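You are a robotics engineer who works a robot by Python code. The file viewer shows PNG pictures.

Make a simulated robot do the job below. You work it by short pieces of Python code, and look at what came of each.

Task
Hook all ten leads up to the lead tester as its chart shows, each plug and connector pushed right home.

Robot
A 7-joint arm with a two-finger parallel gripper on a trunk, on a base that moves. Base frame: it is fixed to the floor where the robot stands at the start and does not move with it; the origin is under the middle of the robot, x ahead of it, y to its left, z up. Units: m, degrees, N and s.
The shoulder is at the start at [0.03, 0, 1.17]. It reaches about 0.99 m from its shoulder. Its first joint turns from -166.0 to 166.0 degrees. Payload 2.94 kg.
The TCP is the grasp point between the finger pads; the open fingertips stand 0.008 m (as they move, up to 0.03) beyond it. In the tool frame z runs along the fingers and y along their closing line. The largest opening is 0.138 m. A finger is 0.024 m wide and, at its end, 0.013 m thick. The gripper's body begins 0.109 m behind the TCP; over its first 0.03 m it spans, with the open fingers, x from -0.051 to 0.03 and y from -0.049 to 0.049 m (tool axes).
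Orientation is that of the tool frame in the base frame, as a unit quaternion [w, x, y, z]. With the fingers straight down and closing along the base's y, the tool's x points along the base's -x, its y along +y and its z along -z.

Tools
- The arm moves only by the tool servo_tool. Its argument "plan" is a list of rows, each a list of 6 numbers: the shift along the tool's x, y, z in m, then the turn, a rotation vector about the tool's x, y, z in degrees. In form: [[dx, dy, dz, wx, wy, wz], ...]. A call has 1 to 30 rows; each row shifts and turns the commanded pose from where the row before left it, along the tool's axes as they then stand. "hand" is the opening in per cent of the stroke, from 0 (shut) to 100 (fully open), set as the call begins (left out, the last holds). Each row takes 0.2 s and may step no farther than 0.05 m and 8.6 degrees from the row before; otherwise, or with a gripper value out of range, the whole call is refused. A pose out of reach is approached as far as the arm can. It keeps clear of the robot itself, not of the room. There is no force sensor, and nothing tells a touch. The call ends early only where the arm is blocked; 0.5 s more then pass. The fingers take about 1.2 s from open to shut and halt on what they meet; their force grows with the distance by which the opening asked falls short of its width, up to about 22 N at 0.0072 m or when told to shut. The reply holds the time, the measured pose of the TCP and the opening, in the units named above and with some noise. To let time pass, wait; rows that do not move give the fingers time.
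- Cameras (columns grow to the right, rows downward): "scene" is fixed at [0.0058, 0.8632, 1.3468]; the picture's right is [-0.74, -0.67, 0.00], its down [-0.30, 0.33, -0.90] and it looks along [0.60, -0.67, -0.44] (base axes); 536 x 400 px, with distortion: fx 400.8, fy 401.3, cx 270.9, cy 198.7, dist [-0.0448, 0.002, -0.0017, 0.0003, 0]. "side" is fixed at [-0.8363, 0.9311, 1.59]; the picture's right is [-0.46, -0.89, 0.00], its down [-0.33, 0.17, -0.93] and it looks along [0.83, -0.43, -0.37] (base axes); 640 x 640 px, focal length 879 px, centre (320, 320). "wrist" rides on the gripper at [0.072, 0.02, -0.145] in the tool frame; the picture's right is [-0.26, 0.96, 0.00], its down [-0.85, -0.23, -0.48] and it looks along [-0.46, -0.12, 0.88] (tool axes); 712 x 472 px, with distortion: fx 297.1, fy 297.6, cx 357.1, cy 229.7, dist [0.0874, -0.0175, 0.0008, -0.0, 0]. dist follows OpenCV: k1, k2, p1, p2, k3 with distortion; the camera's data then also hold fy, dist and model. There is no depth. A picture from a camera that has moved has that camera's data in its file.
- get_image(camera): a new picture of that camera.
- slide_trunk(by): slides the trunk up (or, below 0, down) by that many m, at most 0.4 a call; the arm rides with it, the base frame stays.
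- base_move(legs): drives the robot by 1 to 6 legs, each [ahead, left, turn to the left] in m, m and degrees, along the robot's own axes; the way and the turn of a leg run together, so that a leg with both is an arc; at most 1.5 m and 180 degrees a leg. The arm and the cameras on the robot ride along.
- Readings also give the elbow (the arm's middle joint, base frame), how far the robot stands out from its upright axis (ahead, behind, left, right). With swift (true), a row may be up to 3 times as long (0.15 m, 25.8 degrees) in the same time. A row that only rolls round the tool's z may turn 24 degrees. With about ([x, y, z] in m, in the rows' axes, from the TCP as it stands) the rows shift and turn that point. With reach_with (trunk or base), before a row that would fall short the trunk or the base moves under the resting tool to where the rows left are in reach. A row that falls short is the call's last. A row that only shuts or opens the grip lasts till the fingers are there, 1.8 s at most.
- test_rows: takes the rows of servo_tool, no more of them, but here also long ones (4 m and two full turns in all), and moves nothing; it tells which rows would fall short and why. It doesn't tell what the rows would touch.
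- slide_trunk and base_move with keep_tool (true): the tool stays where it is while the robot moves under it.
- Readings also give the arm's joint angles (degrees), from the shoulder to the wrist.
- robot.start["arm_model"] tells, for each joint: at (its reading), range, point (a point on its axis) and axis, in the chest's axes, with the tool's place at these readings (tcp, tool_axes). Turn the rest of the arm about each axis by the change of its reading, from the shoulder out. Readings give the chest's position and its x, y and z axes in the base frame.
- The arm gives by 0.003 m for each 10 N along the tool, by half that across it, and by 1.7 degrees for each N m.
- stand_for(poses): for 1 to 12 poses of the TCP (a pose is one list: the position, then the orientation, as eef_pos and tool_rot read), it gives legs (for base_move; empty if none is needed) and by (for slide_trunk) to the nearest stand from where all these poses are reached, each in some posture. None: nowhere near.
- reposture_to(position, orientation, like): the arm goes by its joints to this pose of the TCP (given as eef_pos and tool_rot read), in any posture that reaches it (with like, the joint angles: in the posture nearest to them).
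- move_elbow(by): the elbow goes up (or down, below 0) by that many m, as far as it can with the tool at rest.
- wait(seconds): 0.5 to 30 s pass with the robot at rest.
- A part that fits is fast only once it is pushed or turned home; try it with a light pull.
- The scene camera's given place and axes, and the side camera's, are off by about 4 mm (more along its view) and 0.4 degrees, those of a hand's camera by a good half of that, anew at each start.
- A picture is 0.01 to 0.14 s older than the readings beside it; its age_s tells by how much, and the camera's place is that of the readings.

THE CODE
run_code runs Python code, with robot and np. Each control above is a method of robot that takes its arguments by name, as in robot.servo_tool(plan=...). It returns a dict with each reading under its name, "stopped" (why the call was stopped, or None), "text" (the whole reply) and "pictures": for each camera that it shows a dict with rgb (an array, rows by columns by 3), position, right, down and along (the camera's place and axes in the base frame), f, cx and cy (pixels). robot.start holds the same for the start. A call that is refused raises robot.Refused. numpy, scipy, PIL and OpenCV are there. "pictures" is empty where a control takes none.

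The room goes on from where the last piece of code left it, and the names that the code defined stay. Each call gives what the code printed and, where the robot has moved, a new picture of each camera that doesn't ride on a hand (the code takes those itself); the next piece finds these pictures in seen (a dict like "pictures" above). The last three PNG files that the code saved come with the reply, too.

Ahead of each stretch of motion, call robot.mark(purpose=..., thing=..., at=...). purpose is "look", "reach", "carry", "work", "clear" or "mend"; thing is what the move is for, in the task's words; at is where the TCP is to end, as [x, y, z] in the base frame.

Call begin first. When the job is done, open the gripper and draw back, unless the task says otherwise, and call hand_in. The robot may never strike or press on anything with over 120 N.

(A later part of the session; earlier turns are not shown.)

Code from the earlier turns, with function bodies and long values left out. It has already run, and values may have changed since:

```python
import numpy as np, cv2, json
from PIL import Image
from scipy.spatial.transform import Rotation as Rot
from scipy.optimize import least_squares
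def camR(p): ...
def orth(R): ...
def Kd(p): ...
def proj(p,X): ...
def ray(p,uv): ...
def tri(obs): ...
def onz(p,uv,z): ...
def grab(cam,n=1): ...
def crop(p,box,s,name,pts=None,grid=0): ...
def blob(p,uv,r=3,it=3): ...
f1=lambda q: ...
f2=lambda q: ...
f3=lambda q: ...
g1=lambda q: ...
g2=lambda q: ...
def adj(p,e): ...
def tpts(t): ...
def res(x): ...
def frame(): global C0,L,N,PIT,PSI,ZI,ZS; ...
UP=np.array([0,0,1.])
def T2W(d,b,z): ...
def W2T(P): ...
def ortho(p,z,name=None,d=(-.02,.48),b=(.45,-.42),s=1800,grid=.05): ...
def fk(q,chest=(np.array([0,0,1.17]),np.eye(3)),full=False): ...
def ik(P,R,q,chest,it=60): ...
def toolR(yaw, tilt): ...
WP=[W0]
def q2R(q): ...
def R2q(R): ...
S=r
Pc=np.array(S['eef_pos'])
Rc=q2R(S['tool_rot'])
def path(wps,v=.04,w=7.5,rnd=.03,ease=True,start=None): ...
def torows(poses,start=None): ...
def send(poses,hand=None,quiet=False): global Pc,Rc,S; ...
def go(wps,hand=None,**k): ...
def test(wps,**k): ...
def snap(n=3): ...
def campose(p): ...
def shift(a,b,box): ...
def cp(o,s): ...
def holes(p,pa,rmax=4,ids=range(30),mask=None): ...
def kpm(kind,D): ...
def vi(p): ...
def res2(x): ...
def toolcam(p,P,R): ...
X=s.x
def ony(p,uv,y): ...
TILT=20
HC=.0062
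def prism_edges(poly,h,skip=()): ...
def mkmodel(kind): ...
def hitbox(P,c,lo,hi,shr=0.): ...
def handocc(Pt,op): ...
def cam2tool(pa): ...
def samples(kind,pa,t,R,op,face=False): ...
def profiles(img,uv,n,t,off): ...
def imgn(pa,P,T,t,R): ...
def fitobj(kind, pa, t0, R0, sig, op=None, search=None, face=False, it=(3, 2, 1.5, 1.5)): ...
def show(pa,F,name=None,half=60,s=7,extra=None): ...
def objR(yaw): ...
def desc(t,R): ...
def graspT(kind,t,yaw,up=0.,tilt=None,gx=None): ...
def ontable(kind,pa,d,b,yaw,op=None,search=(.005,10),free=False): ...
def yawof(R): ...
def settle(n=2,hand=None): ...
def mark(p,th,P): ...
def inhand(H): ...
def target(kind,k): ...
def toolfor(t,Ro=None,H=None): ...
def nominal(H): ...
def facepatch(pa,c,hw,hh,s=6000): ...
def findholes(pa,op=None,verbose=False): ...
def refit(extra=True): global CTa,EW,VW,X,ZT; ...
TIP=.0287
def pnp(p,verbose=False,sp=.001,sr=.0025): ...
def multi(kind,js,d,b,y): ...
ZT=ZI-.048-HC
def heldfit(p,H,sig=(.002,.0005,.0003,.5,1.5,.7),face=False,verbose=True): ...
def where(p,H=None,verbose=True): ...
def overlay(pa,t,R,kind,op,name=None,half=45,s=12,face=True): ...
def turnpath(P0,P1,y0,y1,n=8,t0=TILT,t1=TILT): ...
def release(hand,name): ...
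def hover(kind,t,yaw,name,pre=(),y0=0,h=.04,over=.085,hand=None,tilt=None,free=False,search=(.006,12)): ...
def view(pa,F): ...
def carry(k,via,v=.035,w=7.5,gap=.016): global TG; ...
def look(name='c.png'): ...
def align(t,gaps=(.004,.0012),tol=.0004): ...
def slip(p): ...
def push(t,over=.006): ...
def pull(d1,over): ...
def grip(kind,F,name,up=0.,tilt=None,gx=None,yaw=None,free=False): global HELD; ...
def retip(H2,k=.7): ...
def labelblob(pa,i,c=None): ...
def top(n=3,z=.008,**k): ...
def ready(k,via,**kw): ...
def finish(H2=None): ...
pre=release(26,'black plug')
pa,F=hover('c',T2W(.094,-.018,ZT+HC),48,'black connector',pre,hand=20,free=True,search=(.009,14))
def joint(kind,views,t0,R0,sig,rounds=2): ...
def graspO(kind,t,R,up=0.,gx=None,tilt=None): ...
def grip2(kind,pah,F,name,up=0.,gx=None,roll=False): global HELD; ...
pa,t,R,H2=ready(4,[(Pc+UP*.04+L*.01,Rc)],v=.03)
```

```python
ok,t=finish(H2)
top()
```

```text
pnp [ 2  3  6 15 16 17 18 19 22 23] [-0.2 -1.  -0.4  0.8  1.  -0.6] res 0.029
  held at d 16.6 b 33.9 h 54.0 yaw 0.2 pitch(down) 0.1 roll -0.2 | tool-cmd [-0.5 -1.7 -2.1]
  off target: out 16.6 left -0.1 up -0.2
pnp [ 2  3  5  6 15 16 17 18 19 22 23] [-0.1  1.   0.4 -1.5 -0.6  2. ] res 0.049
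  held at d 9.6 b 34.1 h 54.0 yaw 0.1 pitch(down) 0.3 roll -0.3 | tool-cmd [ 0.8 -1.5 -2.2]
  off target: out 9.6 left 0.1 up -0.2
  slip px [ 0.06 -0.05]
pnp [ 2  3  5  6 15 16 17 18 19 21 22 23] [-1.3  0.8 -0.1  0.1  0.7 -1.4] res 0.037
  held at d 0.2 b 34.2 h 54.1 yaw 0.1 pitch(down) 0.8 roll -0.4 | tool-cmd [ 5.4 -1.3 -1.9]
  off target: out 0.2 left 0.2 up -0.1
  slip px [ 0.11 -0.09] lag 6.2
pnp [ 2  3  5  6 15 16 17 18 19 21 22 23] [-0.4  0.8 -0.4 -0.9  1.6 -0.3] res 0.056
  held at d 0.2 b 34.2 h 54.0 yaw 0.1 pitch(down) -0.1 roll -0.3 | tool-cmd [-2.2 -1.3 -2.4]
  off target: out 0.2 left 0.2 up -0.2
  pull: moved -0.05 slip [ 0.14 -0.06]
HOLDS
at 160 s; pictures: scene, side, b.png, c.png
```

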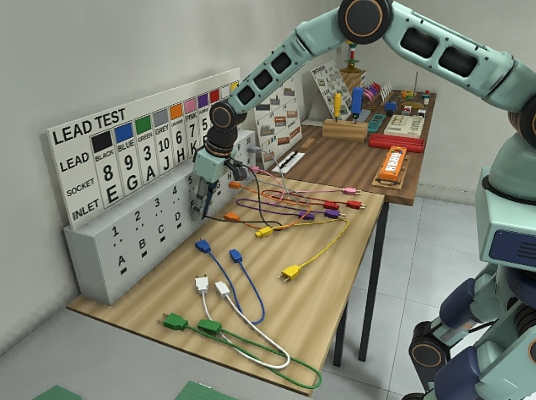

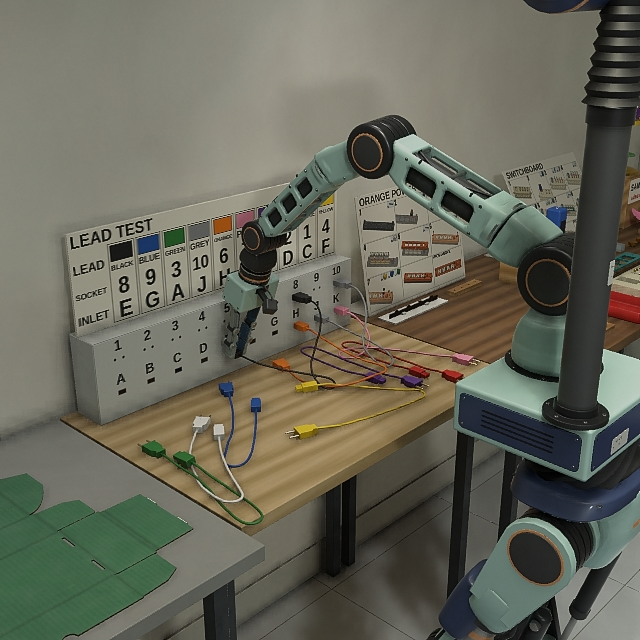

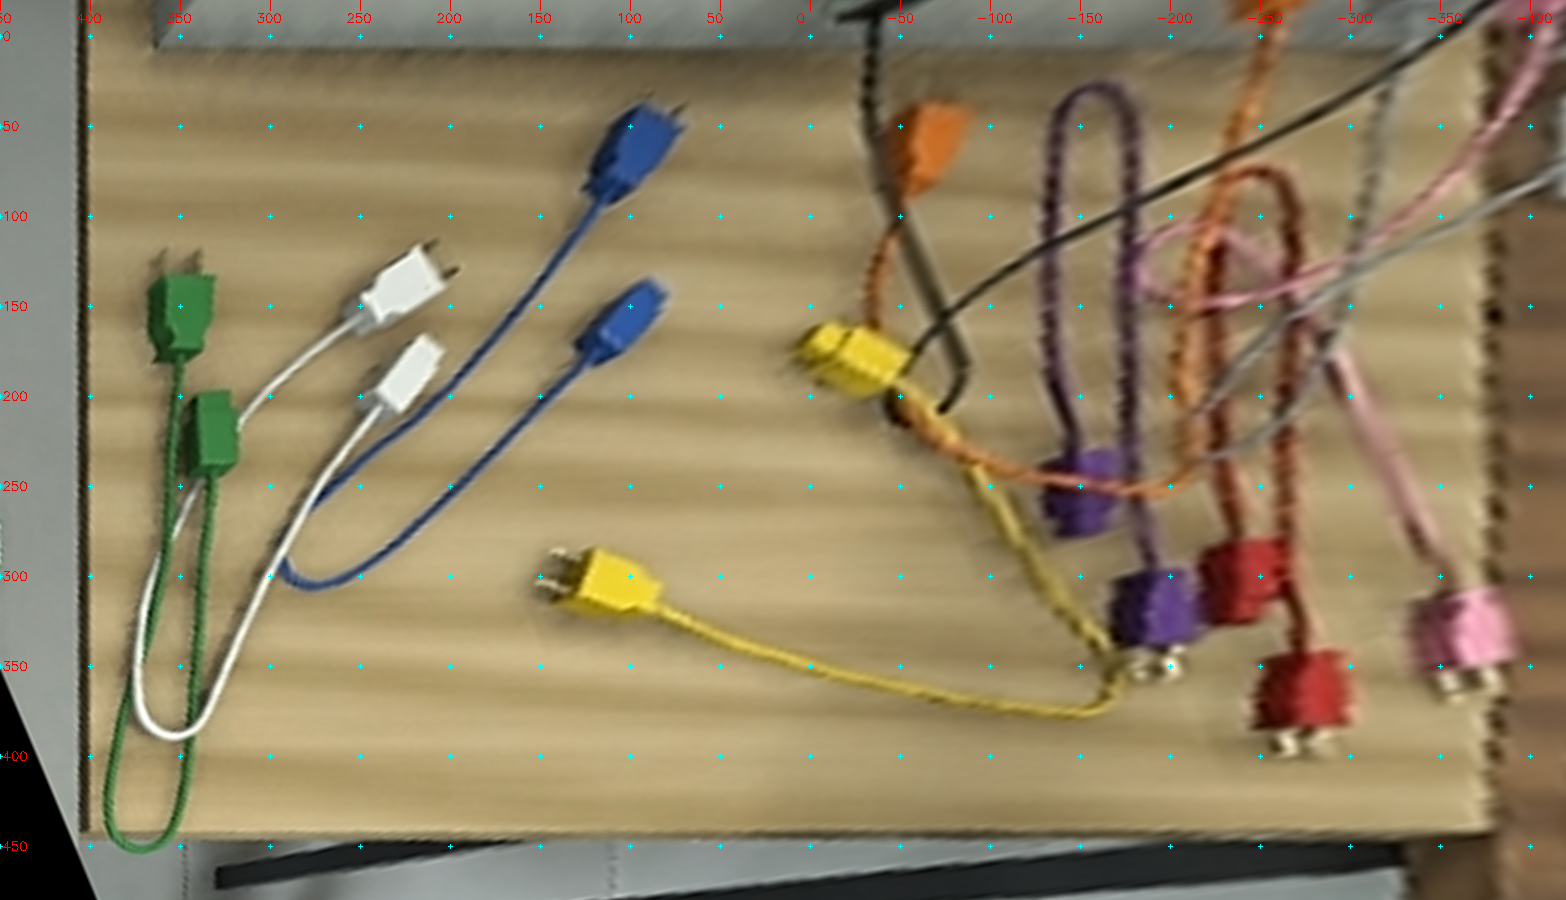

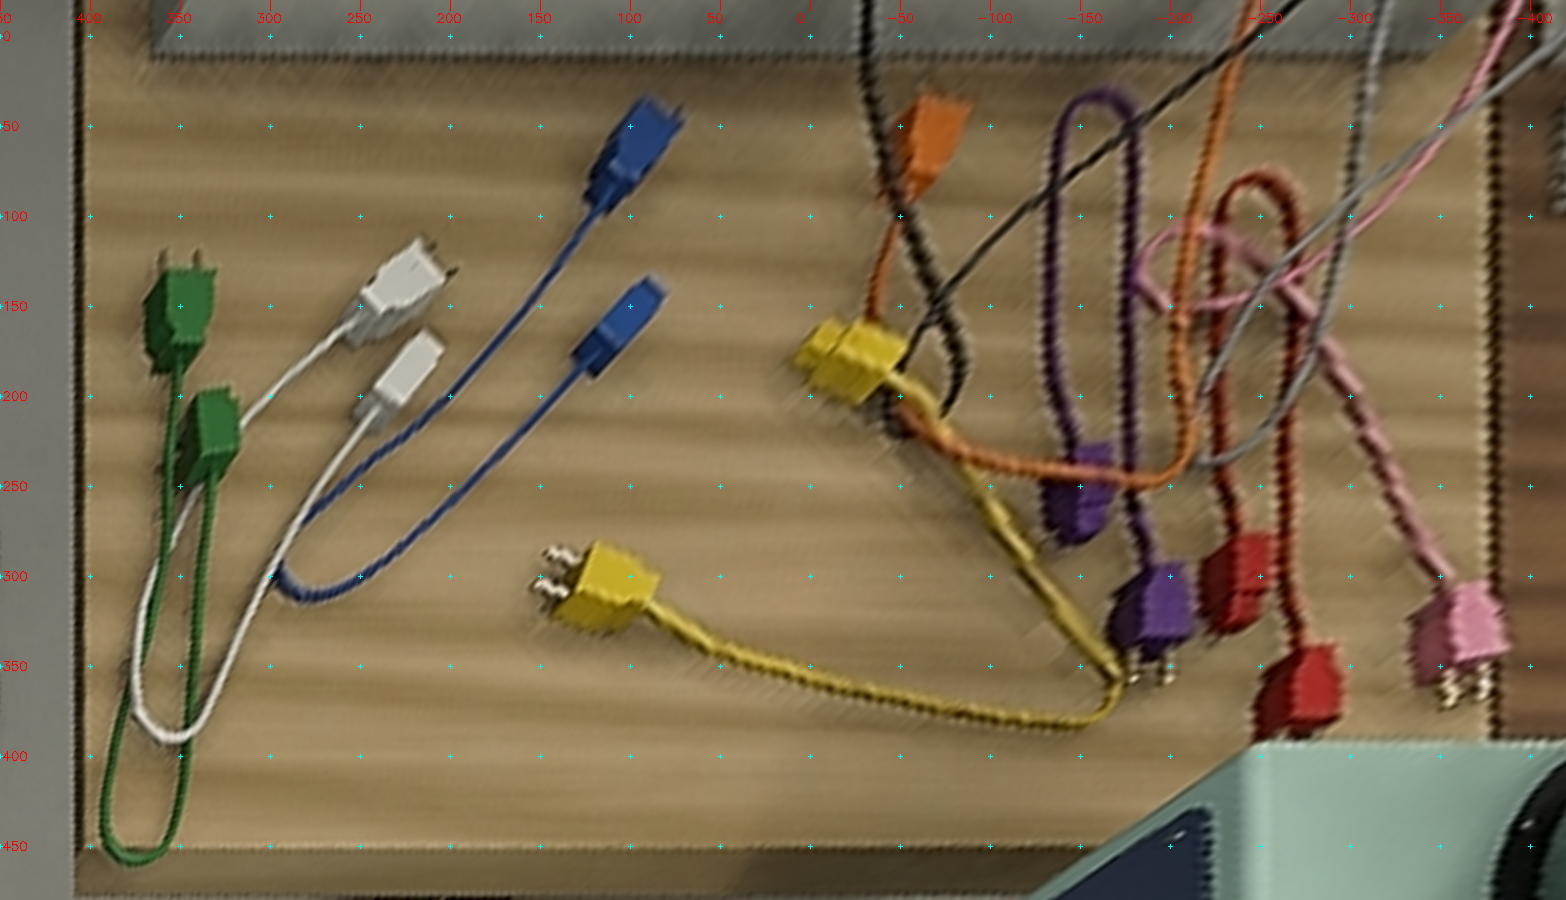

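```python
pre=release(22,'black connector')
pa,F=hover('c',T2W(.176,-.006,ZT+HC),68,'yellow connector',pre,h=.05,free=True,search=(.012,16))
crop(pa,(0,0,712,472),2,'b.png')
```

```text
t 163.5 at dbz [185.9 -30.4 862.4] err dbz [1.  0.7 1.2] rot [0.13 0.26 0.16] open 0.0301 q [33.6, 53.1, 29.7, 95.4, -6.3, 33.4, -78.2] 
yellow connector d 173.5 b -14.6 h 8.4 yaw 53.8 pitch(down) 6.7 roll -0.1 0.25 144
at 164 s; pictures: scene, side, a.png, b.png
```

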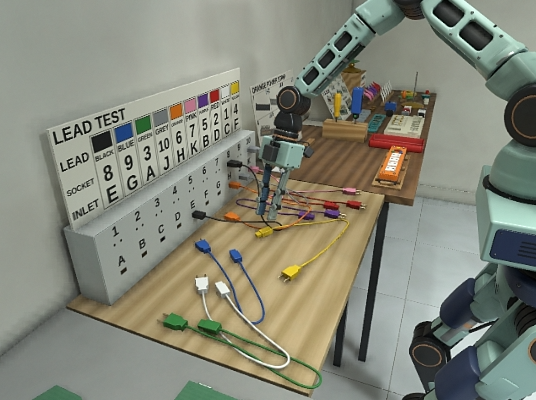

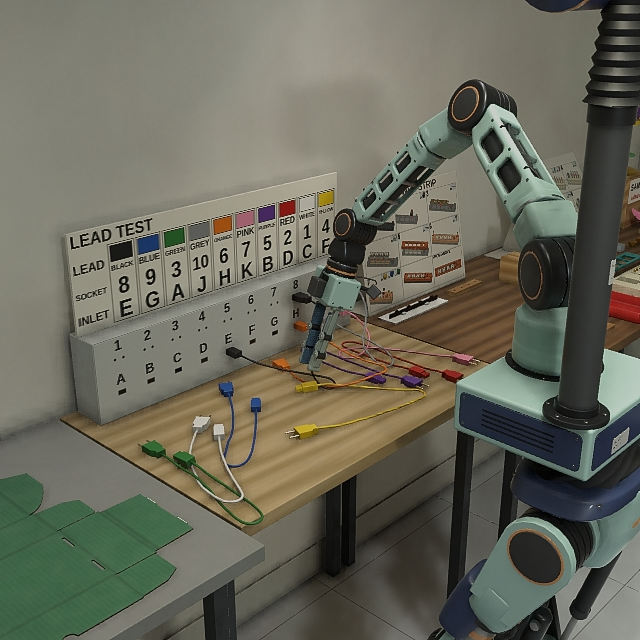

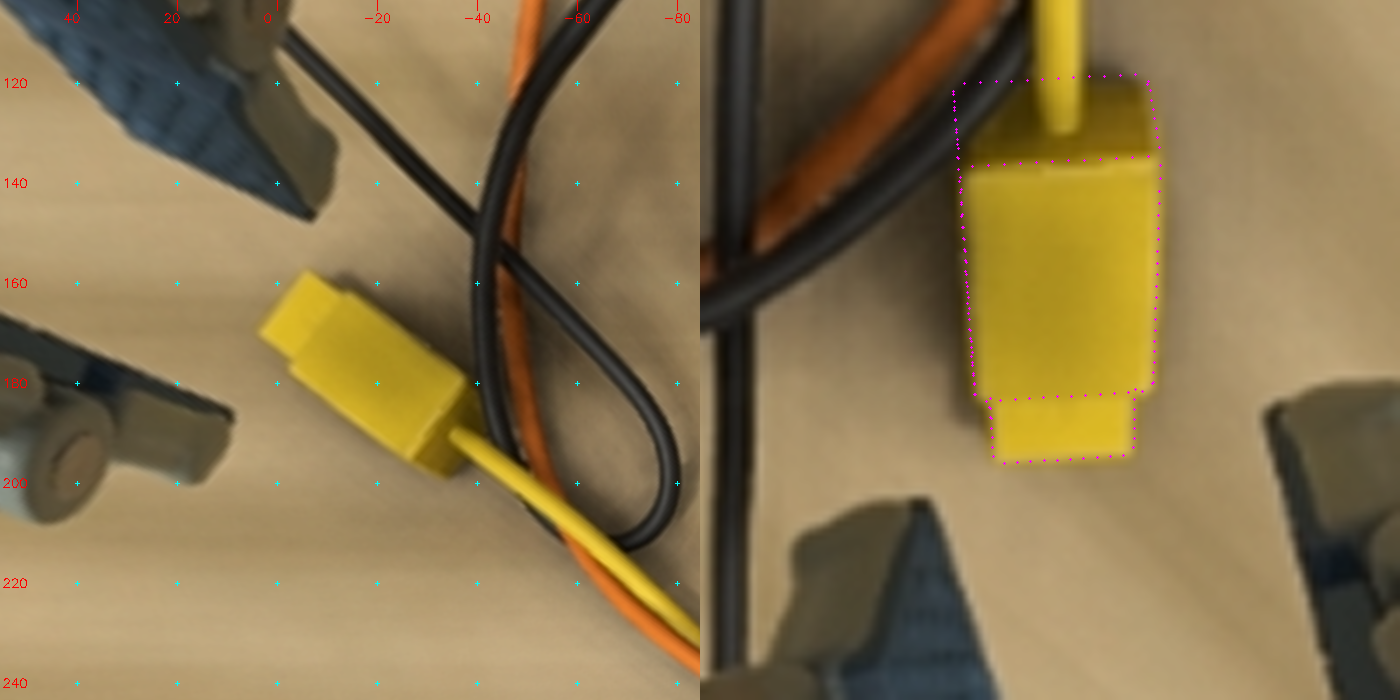

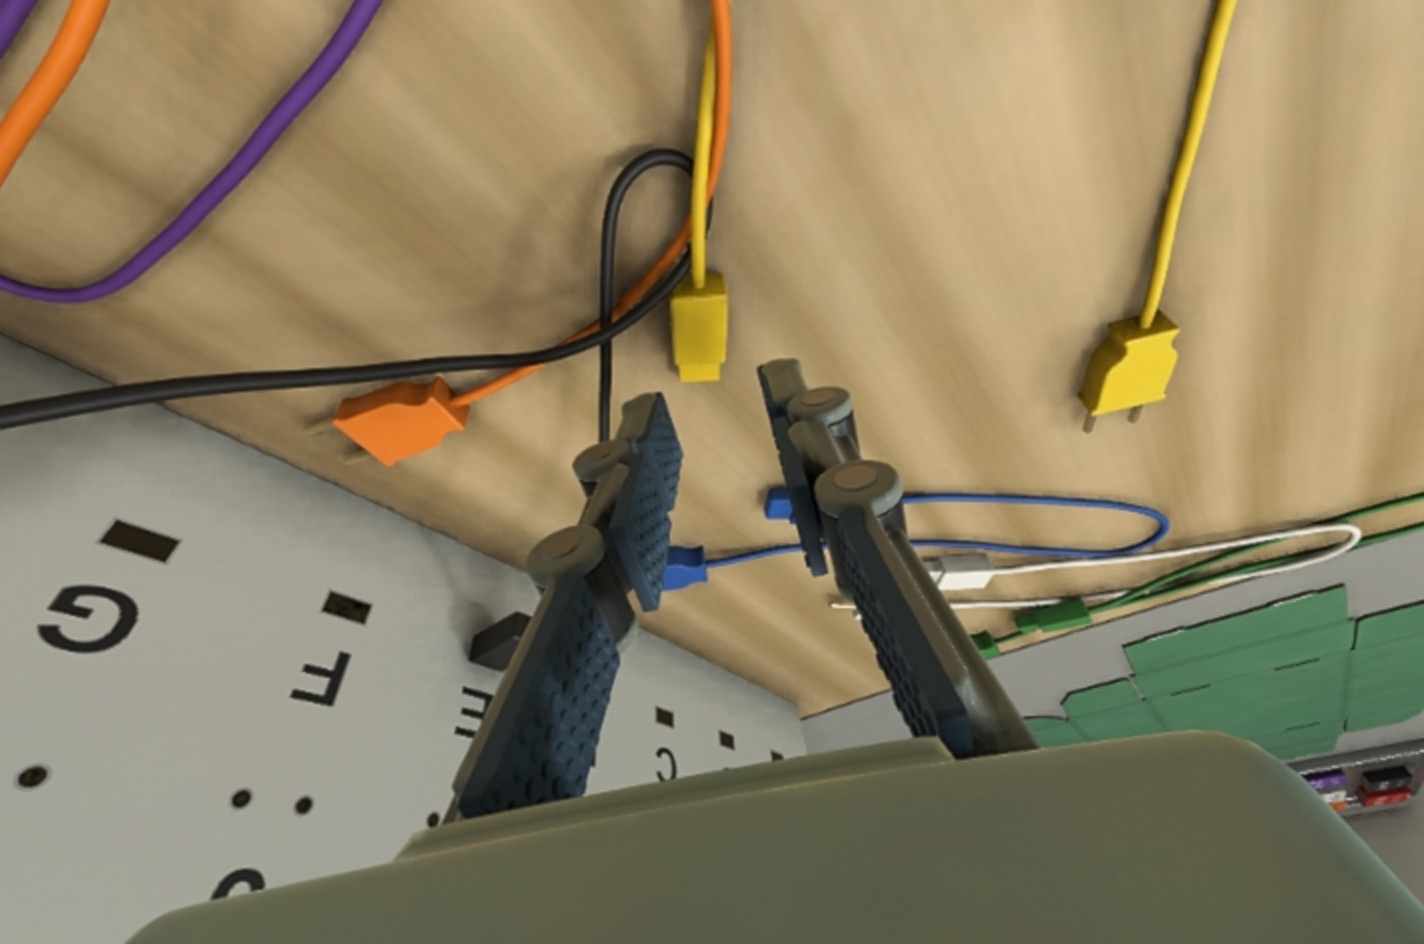

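```python
def down2(kind,pah,F,name,up=0.,gx=None,roll=False,hand=None):
    global G2
    e=Rot.from_matrix(objR(0).T@F['R']).as_euler('ZYX');Ro=objR(0)@Rot.from_euler('ZYX',[e[0],e[1],e[2] if roll else 0]).as_matrix()
    G,RG=graspO(kind,F['t'],Ro,up,gx);ph=WP[-1];er=cam2tool(pah)[0]-ph['Pc'];G=G-.6*er;oph=S['opening']
    mark('reach',name,G)
    send(path([(G+Ro[:,2]*.025,RG),(G,RG)],v=.015,rnd=.005),hand,quiet=True);settle(1)
    w=snap(2);pa,n=pnp(w,True)
    F1=fitobj(kind,pa,F['t'],F['R'],[.003,.003,.002,4,4,3],S['opening'],(.003,4));print('this view',desc(F1['t'],F1['R']),F1['rms'])
    J=joint(kind,[(pah,oph),(pa,S['opening'])],F['t'],F['R'],[.003,.003,.002,4,4,3]);print('two views',desc(J['t'],J['R']))
    pt,Rt=cam2tool(pa);print(inhand(dict(t=Rt.T@(J['t']-pt),R=Rt.T@J['R'],tilt=TILT)))
    overlay(pa,J['t'],J['R'],kind,S['opening'],'b.png',half=80,s=7,face=False)
    G2=(kind,name,J,F1)
    return J,F1
def close2(J=None):
    global HELD
    kind,name,J0,F1=G2;J=J or J0
    send([(Pc,Rc)],hand=0)
    w=snap(2);pa,n=pnp(w,True);pt,Rt=cam2tool(pa)
    yv=Rt[:,1];xv=J['R'][:,0]-yv*(J['R'][:,0]@yv);xv/=np.linalg.norm(xv);R1=np.c_[xv,yv,np.cross(xv,yv)]
    t1=J['t']-yv*((J['t']-pt)@yv-.0004)
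    F2=fitobj(kind,pa,t1,R1,[.002,.0007,.0004,.3,1,.7],S['opening'],(.0016,0))
    F3=fitobj(kind,pa,F2['t'],F2['R'],[.002,.0007,.003,.3,4,.7],S['opening']);print('free',F3['x'])
    HELD=dict(kind=kind,name=name,t=Rt.T@(F2['t']-pt),R=Rt.T@F2['R'],op=S['opening'],tilt=TILT,pic=w)
    print('gripped',desc(F2['t'],F2['R']),F2['rms'],F2['n'],inhand(HELD))
    Rn=nominal(HELD)['R'];pit=Rot.from_matrix(Rn.T@HELD['R']).as_euler('ZYX')[1];HELD['R']=Rn@Rot.from_euler('y',pit).as_matrix()
    show(pa,F2,'b.png',half=45,s=8)
    return pa,F2
J,F1=down2('c',pa,F,'yellow connector',gx=.015,hand=19.5)
```

```text
pnp [5 6] [-0.2 -0.5 -0.4  0.2  0.3 -1.3] res 0.005
this view d 173.1 b -14.8 h 8.0 yaw 51.9 pitch(down) 5.6 roll 0.2 0.3
two views d 173.3 b -14.7 h 8.2 yaw 52.6 pitch(down) 6.0 roll 0.1
in hand: fwd 15.22 left -0.21 up 1.89 yaw -1.1 pitch(down) -0.9 roll 0.3
at 166 s; pictures: scene, side, b.png
```

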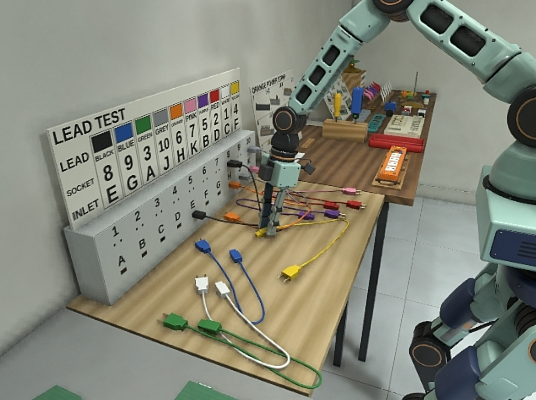

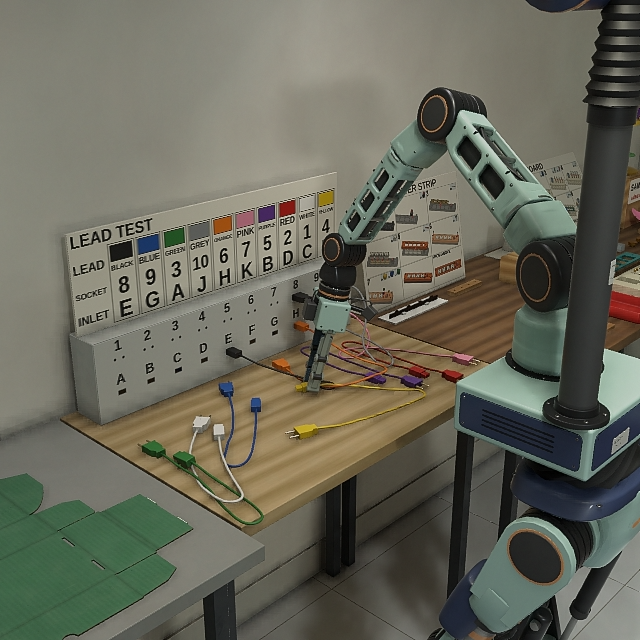

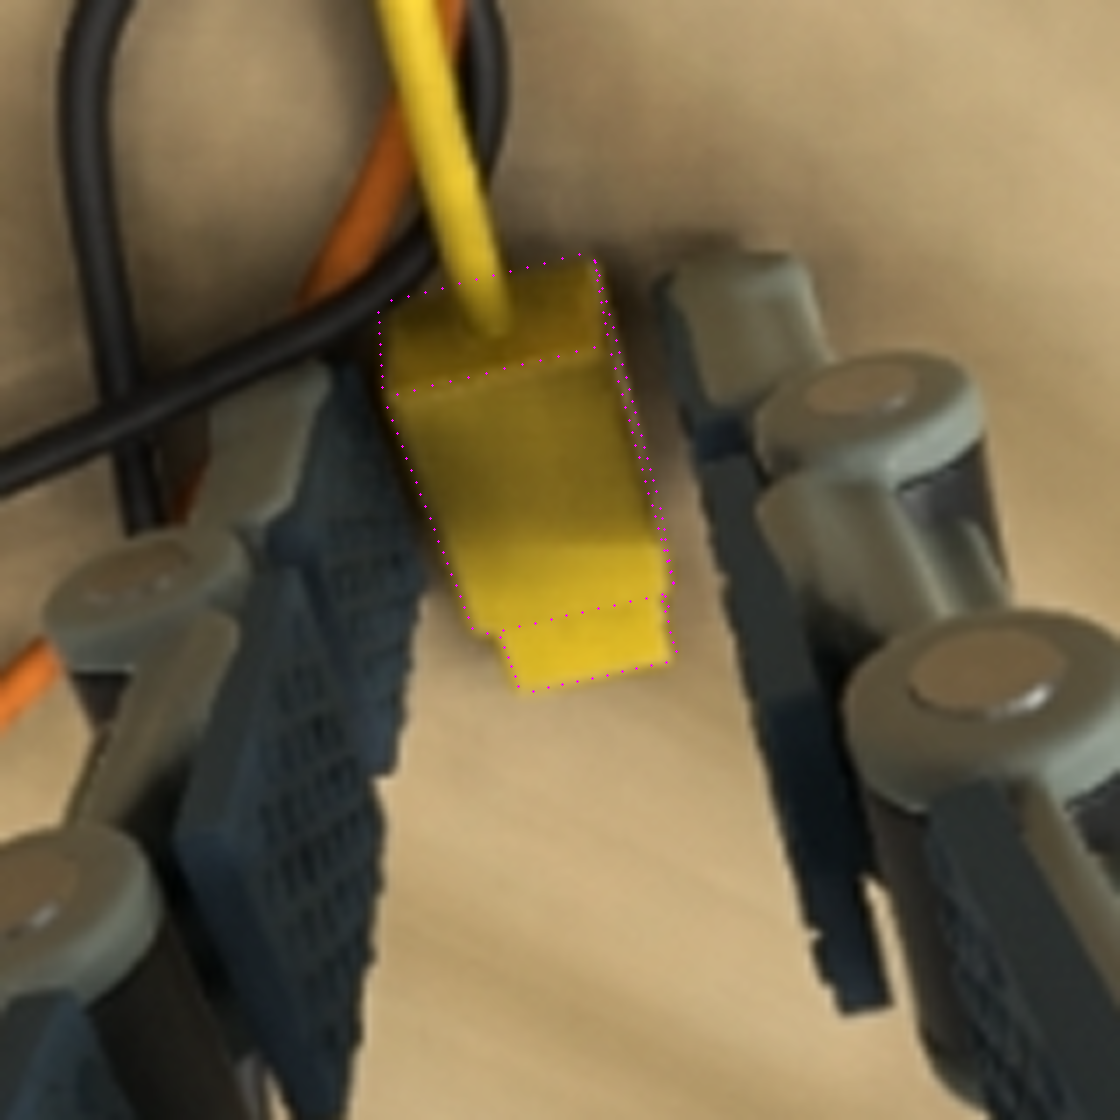

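```python
sa=adj(grab('side',6),X[13:19]);ca=adj(grab('scene',6),X[7:13])
pa=pnp(WP[-1])[0];v=J['t']-pa['position'];v/=-v[2]
def wire(pa,t,R,kind,half=14,s=24):
    P,T,Wt=samples(kind,pa,t,R,None);return show(pa,dict(t=t,uv=proj(pa,P@R.T+t)),None,half,s)
rows=[]
for dz in(0,.002):
    rows.append(np.hstack([wire(c,J['t']+v*dz,J['R'],'c') for c in(sa,ca)]))
Image.fromarray(np.vstack(rows)).save('a.png')
```

```text
at 166 s; pictures: a.png
```

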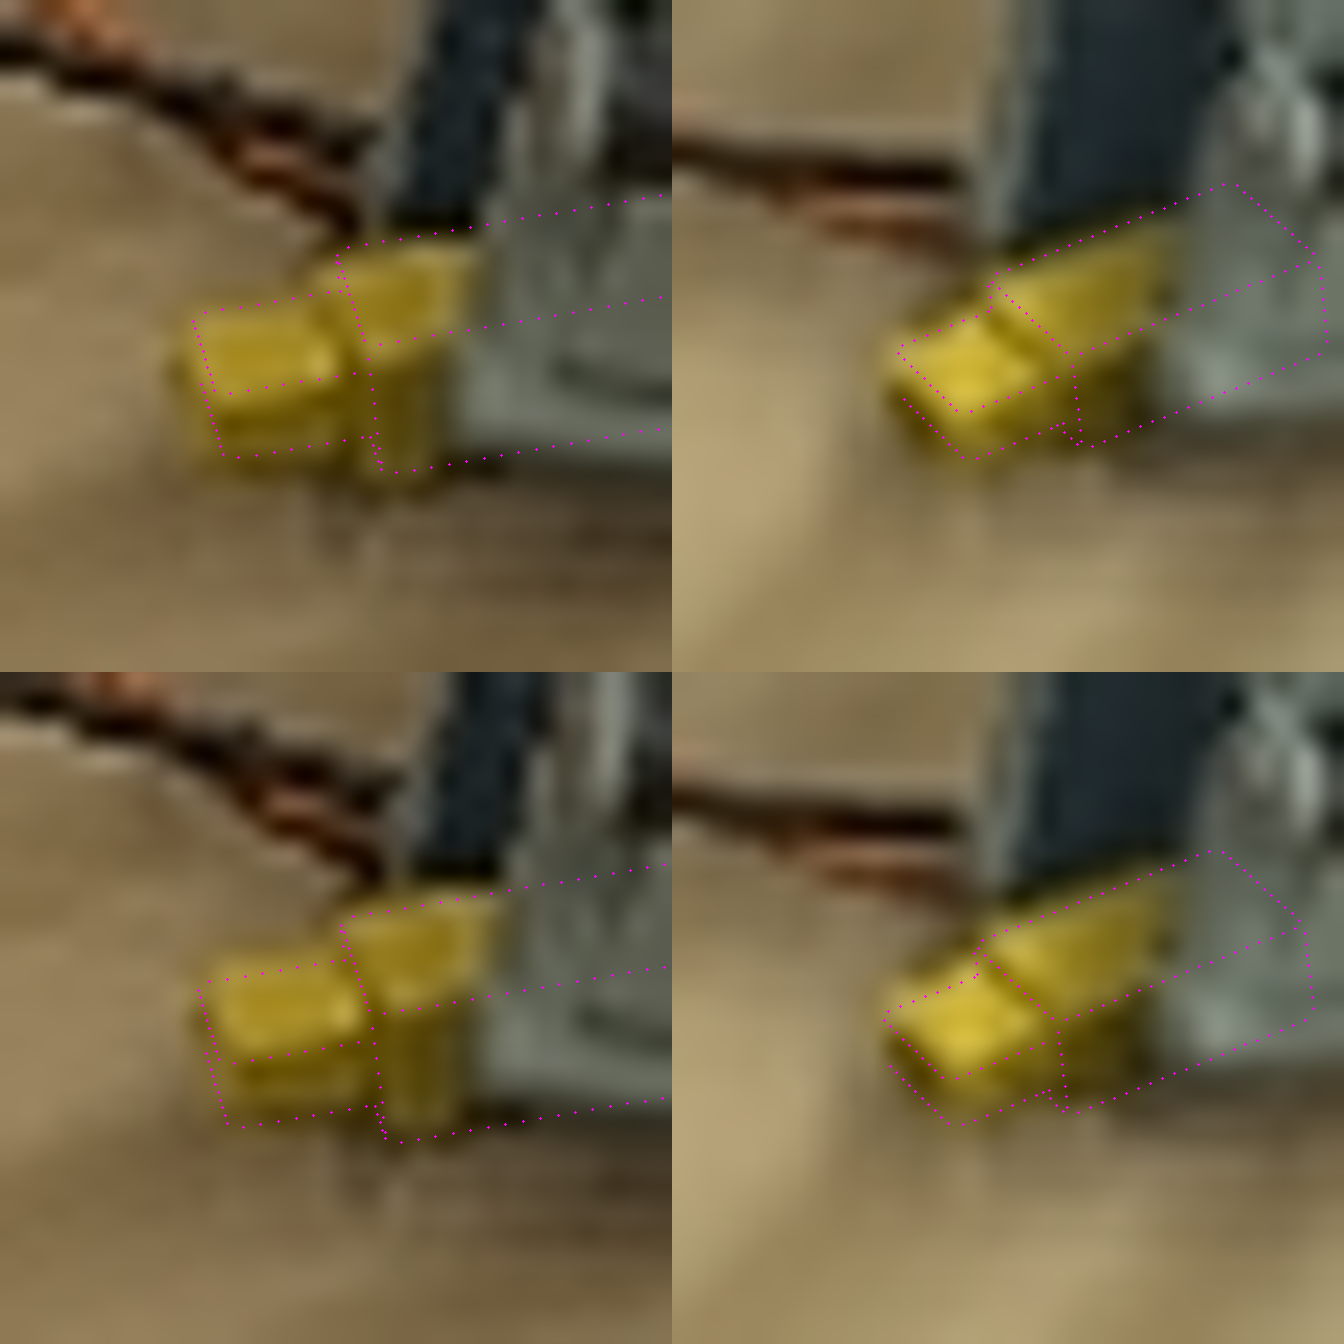

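```python
pa,F2=close2(dict(t=J['t']+v*.0018,R=J['R']))
pa,t,R,H2=ready(5,[(Pc+UP*.035+L*.01,Rc),(T2W(.135,.015,.885),toolR(25,TILT)),(T2W(.095,0,.88),toolR(5,TILT))],v=.03)
```

```text
t 166.4 at dbz [186.4 -31.7 816.9] err dbz [ 0.9  0.4 -1.4] rot [-0.25  0.17  0.06] open 0.0199 q [21.9, 53.9, 18.0, 96.6, -5.8, 25.4, -60.6] 
pnp [5 6] [-0.3 -0.4 -0.3  0.1  0.4 -1.1] res 0.003
free [-0.64  0.12  0.64  0.01  0.11 -0.07]
gripped d 172.9 b -13.1 h 6.5 yaw 53.4 pitch(down) 5.2 roll -0.1 0.28 75 in hand: fwd 16.79 left 0.65 up 0.22 yaw -0.4 pitch(down) -1.7 roll 0.0
t 169.3 at dbz [ 49.  -34.7 862. ] err dbz [-1.1  2.8 -1.5] rot [-0.39 -0.05  0.13] open 0.0199 q [-1.0, 57.8, -5.7, 75.7, 10.6, 28.8, -10.2] 
pnp [ 3 17 18 19 20 21 26 27] [-1.4 -0.2 -0.5  0.3  0.9  2.4] res 0.026
  held at d 22.4 b -32.5 h 52.4 yaw 0.2 pitch(down) 0.2 roll -0.3 | tool-cmd [-0.8  1.6 -1.7]
  off target: out 22.4 left 1.5 up -1.8
pnp [ 3 17 18 19 20 21 26 27] [-1.4 -0.2 -0.5  0.3  0.9  2.4] res 0.026
d 20.8 b -32.4 h 52.5 yaw 0.8 pitch(down) -3.5 roll -0.2 0.22 76 | in hand: fwd 18.44 left 0.70 up 0.35 yaw 0.5 pitch(down) -5.3 roll 0.0
at 170 s; pictures: scene, side, b.png, c.png
```

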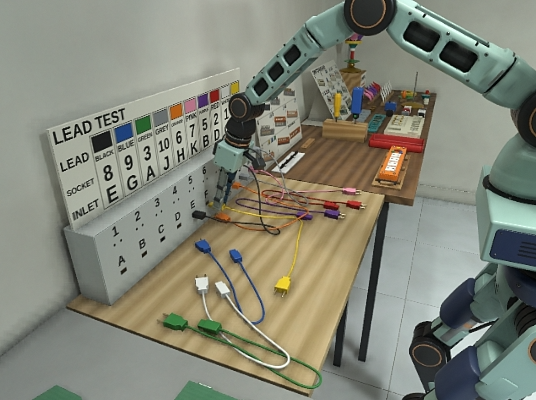

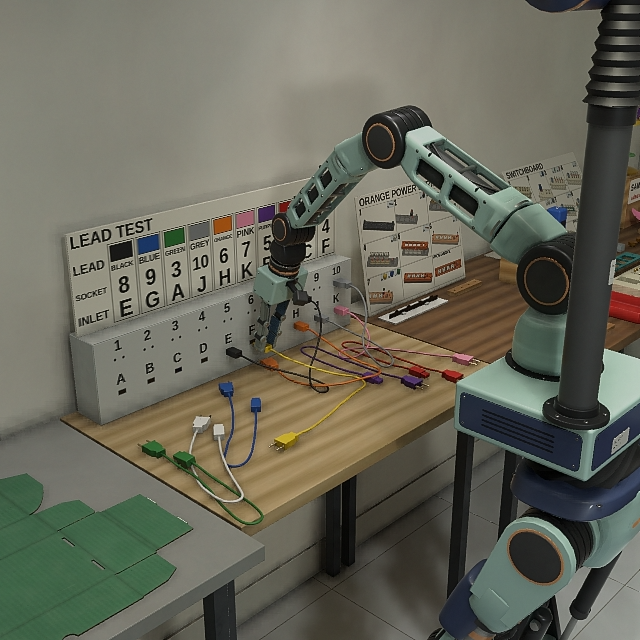

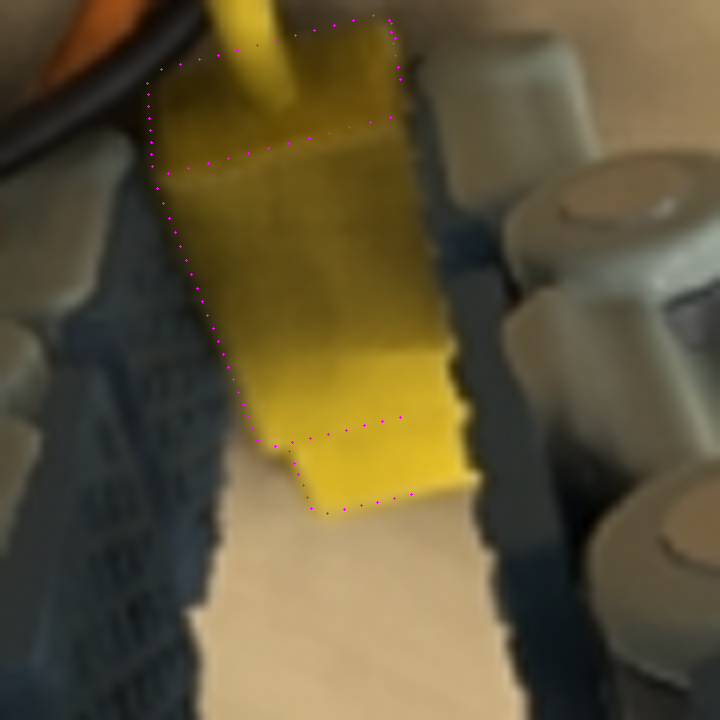

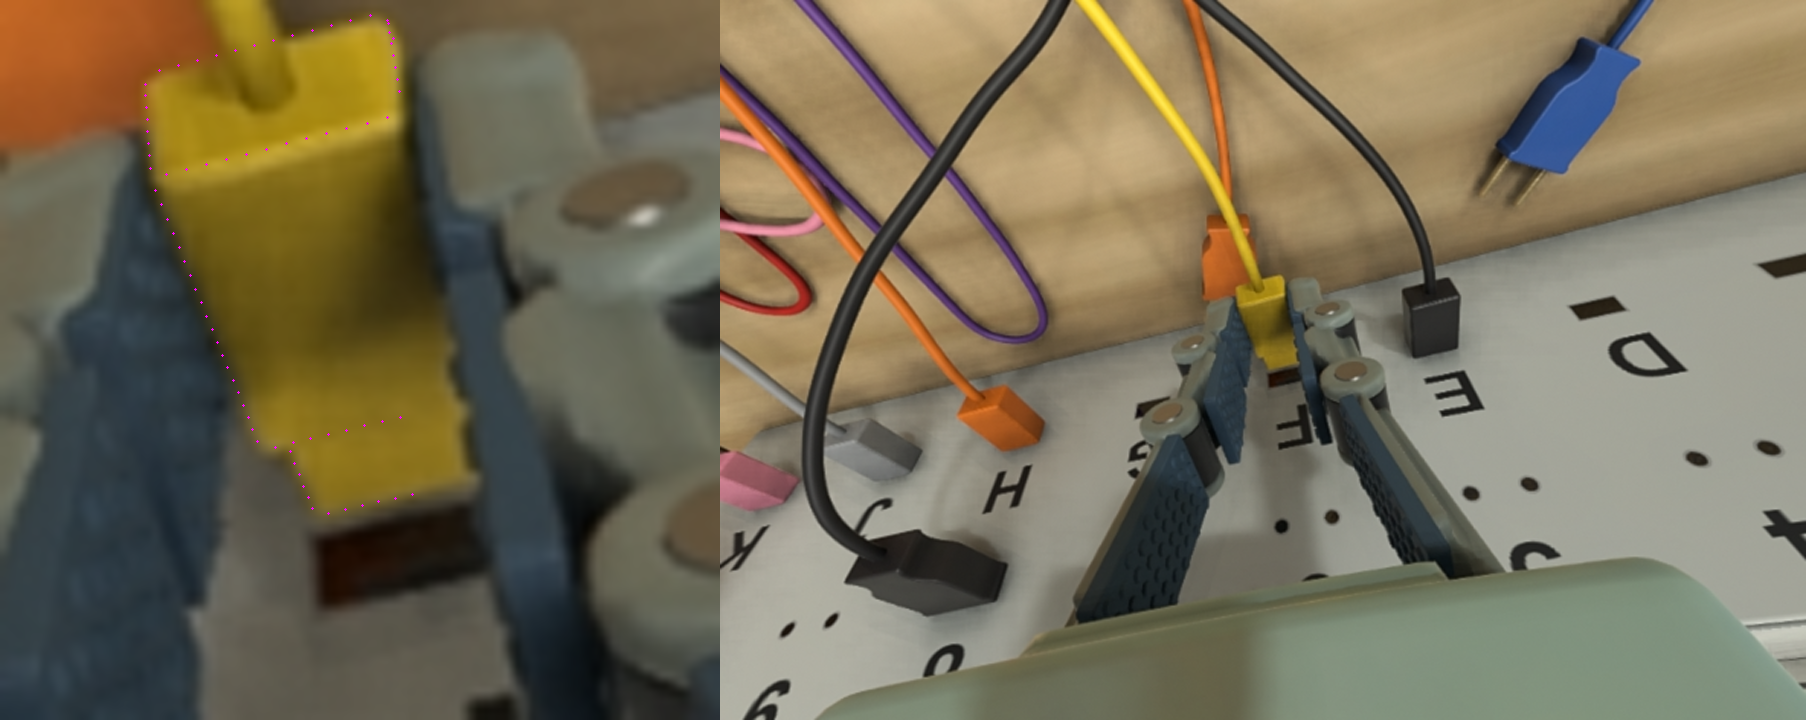

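```python
HELD['t']=HELD['t']+HELD['R']@[.0003,0,.0002]
ok,t=finish(H2)
if ok: top()
```

```text
pnp [ 3 17 18 19 20 21 26 27] [-0.5  0.3 -0.  -0.   0.3 -0.4] res 0.026
  held at d 16.7 b -34.0 h 54.6 yaw 0.2 pitch(down) 0.2 roll -0.3 | tool-cmd [-0.4  1.6 -1.3]
  off target: out 16.7 left 0.0 up 0.4
pnp [ 3  6 17 18 19 20 21 26 27] [ 0.3  0.5 -0.6 -2.6  0.5  0.5] res 0.043
  held at d 10.0 b -34.4 h 54.8 yaw 0.4 pitch(down) 0.4 roll -0.1 | tool-cmd [ 1.3  1.1 -0.6]
  off target: out 10.0 left -0.4 up 0.6
  slip px [-0.01  0.03]
pnp [ 3  6 17 18 19 20 21 23 26] [-0.3  0.6 -0.2 -0.3 -0.9 -0.7] res 0.057
  held at d 0.4 b -34.3 h 54.8 yaw 0.3 pitch(down) 1.0 roll -0.1 | tool-cmd [ 5.6  1.2 -0.3]
  off target: out 0.4 left -0.3 up 0.6
  slip px [-0.08 -0.11] lag 6.4
pnp [ 3  6 17 18 19 20 21 23 26] [-0.9  0.6 -0.  -0.  -1.4  0.4] res 0.072
  held at d 0.4 b -34.3 h 54.7 yaw 0.4 pitch(down) 0.1 roll -0.1 | tool-cmd [-2.1  1.2 -0.8]
  off target: out 0.4 left -0.3 up 0.5
  pull: moved 0.01 slip [-0.13 -0.1 ]
HOLDS
at 174 s; pictures: scene, side, b.png, c.png
```

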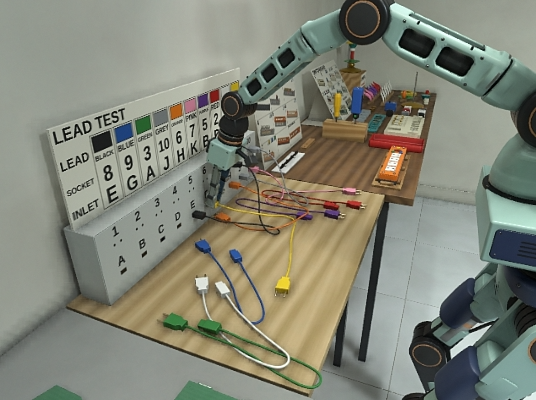

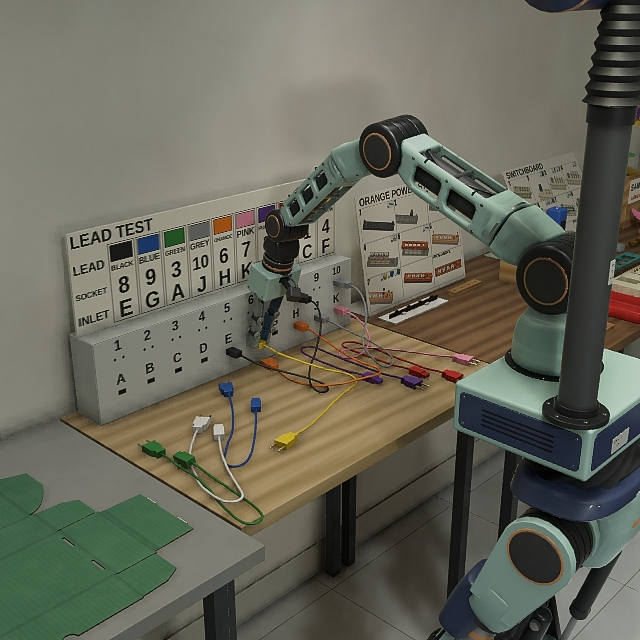

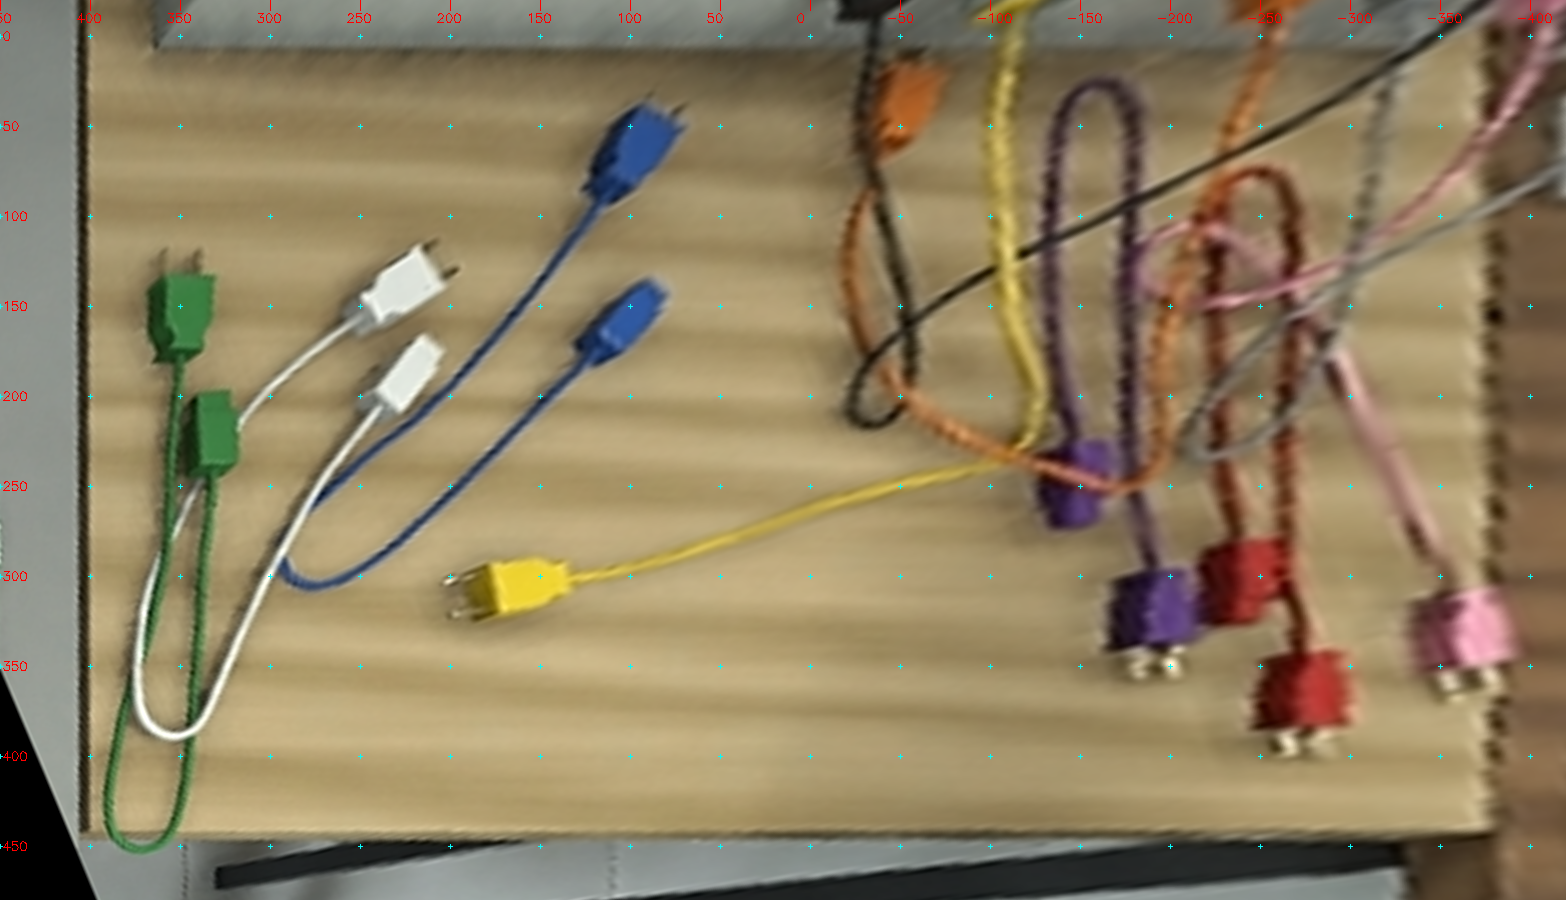

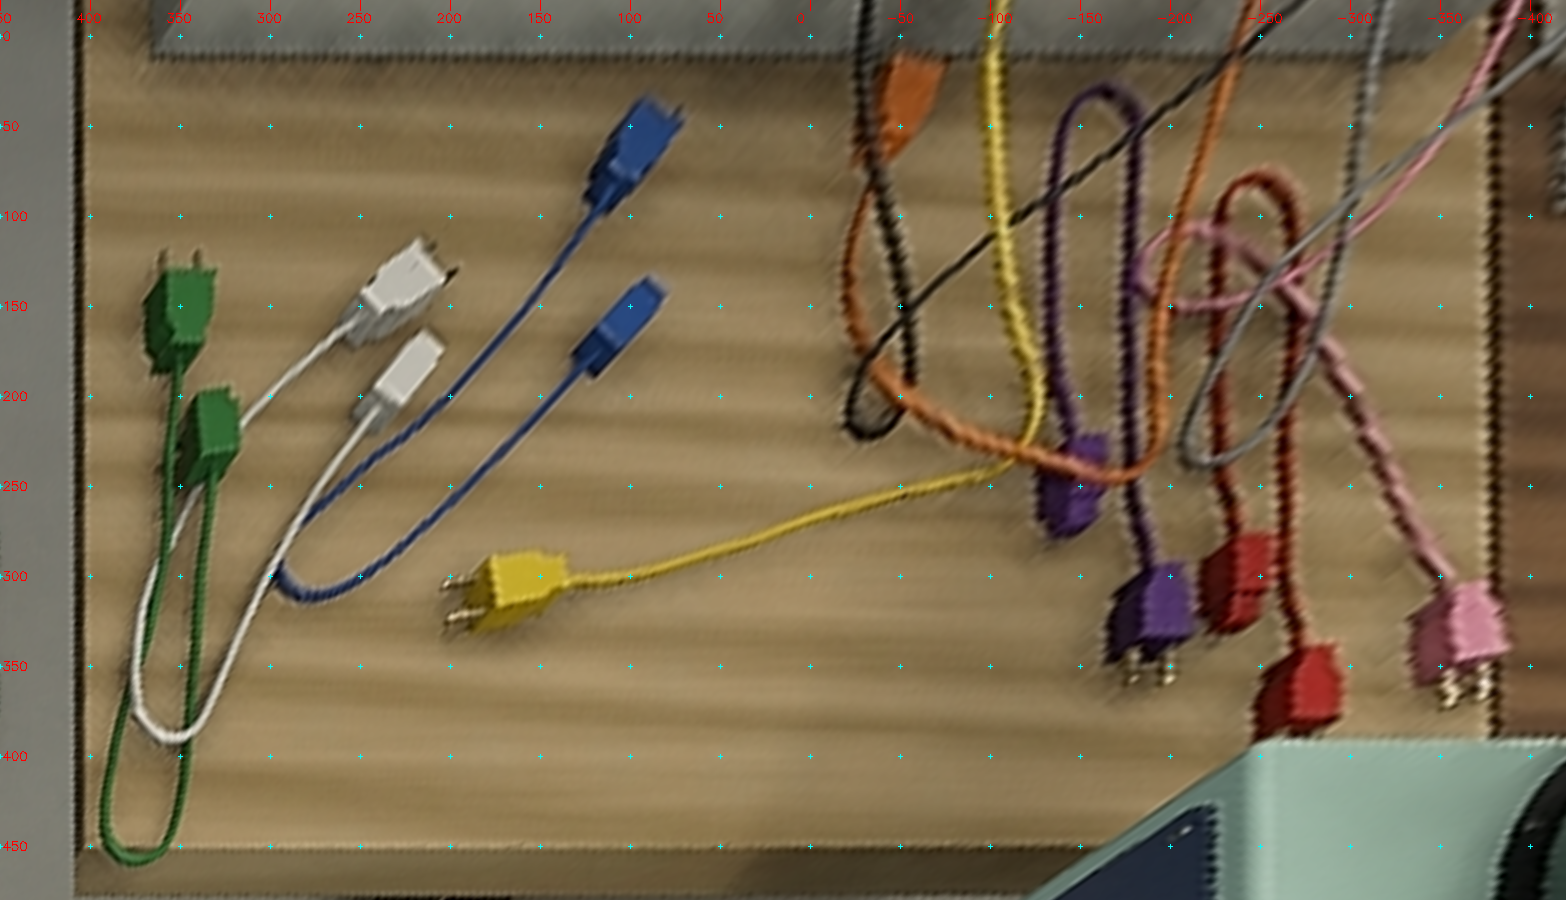

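```python
def tipT(d,b,h,yaw,tilt):
    R=toolR(yaw,tilt);return T2W(d,b,ZT+h)-R[:,2]*TIP,R
pre=release(20,'yellow connector')
H1=tipT(.085,-.012,.085,-22,40)
test(pre+[H1,tipT(.062,-.008,.028,-22,40),tipT(.048,-.047,.024,-22,40),tipT(.034,-.053,.009,-22,40)])
mark('reach','orange plug',tipT(.034,-.053,.009,-22,40)[0])
go([pre[0],(pre[0][0]-N*.03+UP*.025,toolR(-5,26)),H1]);settle(1)
w=snap(2);pa,n=pnp(w,True)
F=ontable('p',pa,.021,-.058,-22,S['opening'],(.009,14));print(desc(F['t'],F['R']),F['rms'],F['n'])
view(pa,F);crop(pa,(0,0,712,472),2,'b.png')
```

```text
every row is in reach
t 176.0 at dbz [102.1  -5.1 887.3] err dbz [ 1.   1.5 -0.6] rot [0.09 0.23 0.18] open 0.0271 q [-29.6, 50.5, -27.4, 106.7, 25.0, -7.0, 13.4] 
pnp [ 3 16 17 18 19 21 22 27] [-1.7 -0.4  0.6 -2.  -0.9  1.9] res 0.028
d 20.4 b -54.1 h 6.2 yaw -15.9 pitch(down) -0.2 roll -0.0 0.12 98
at 176 s; pictures: scene, side, a.png, b.png
```

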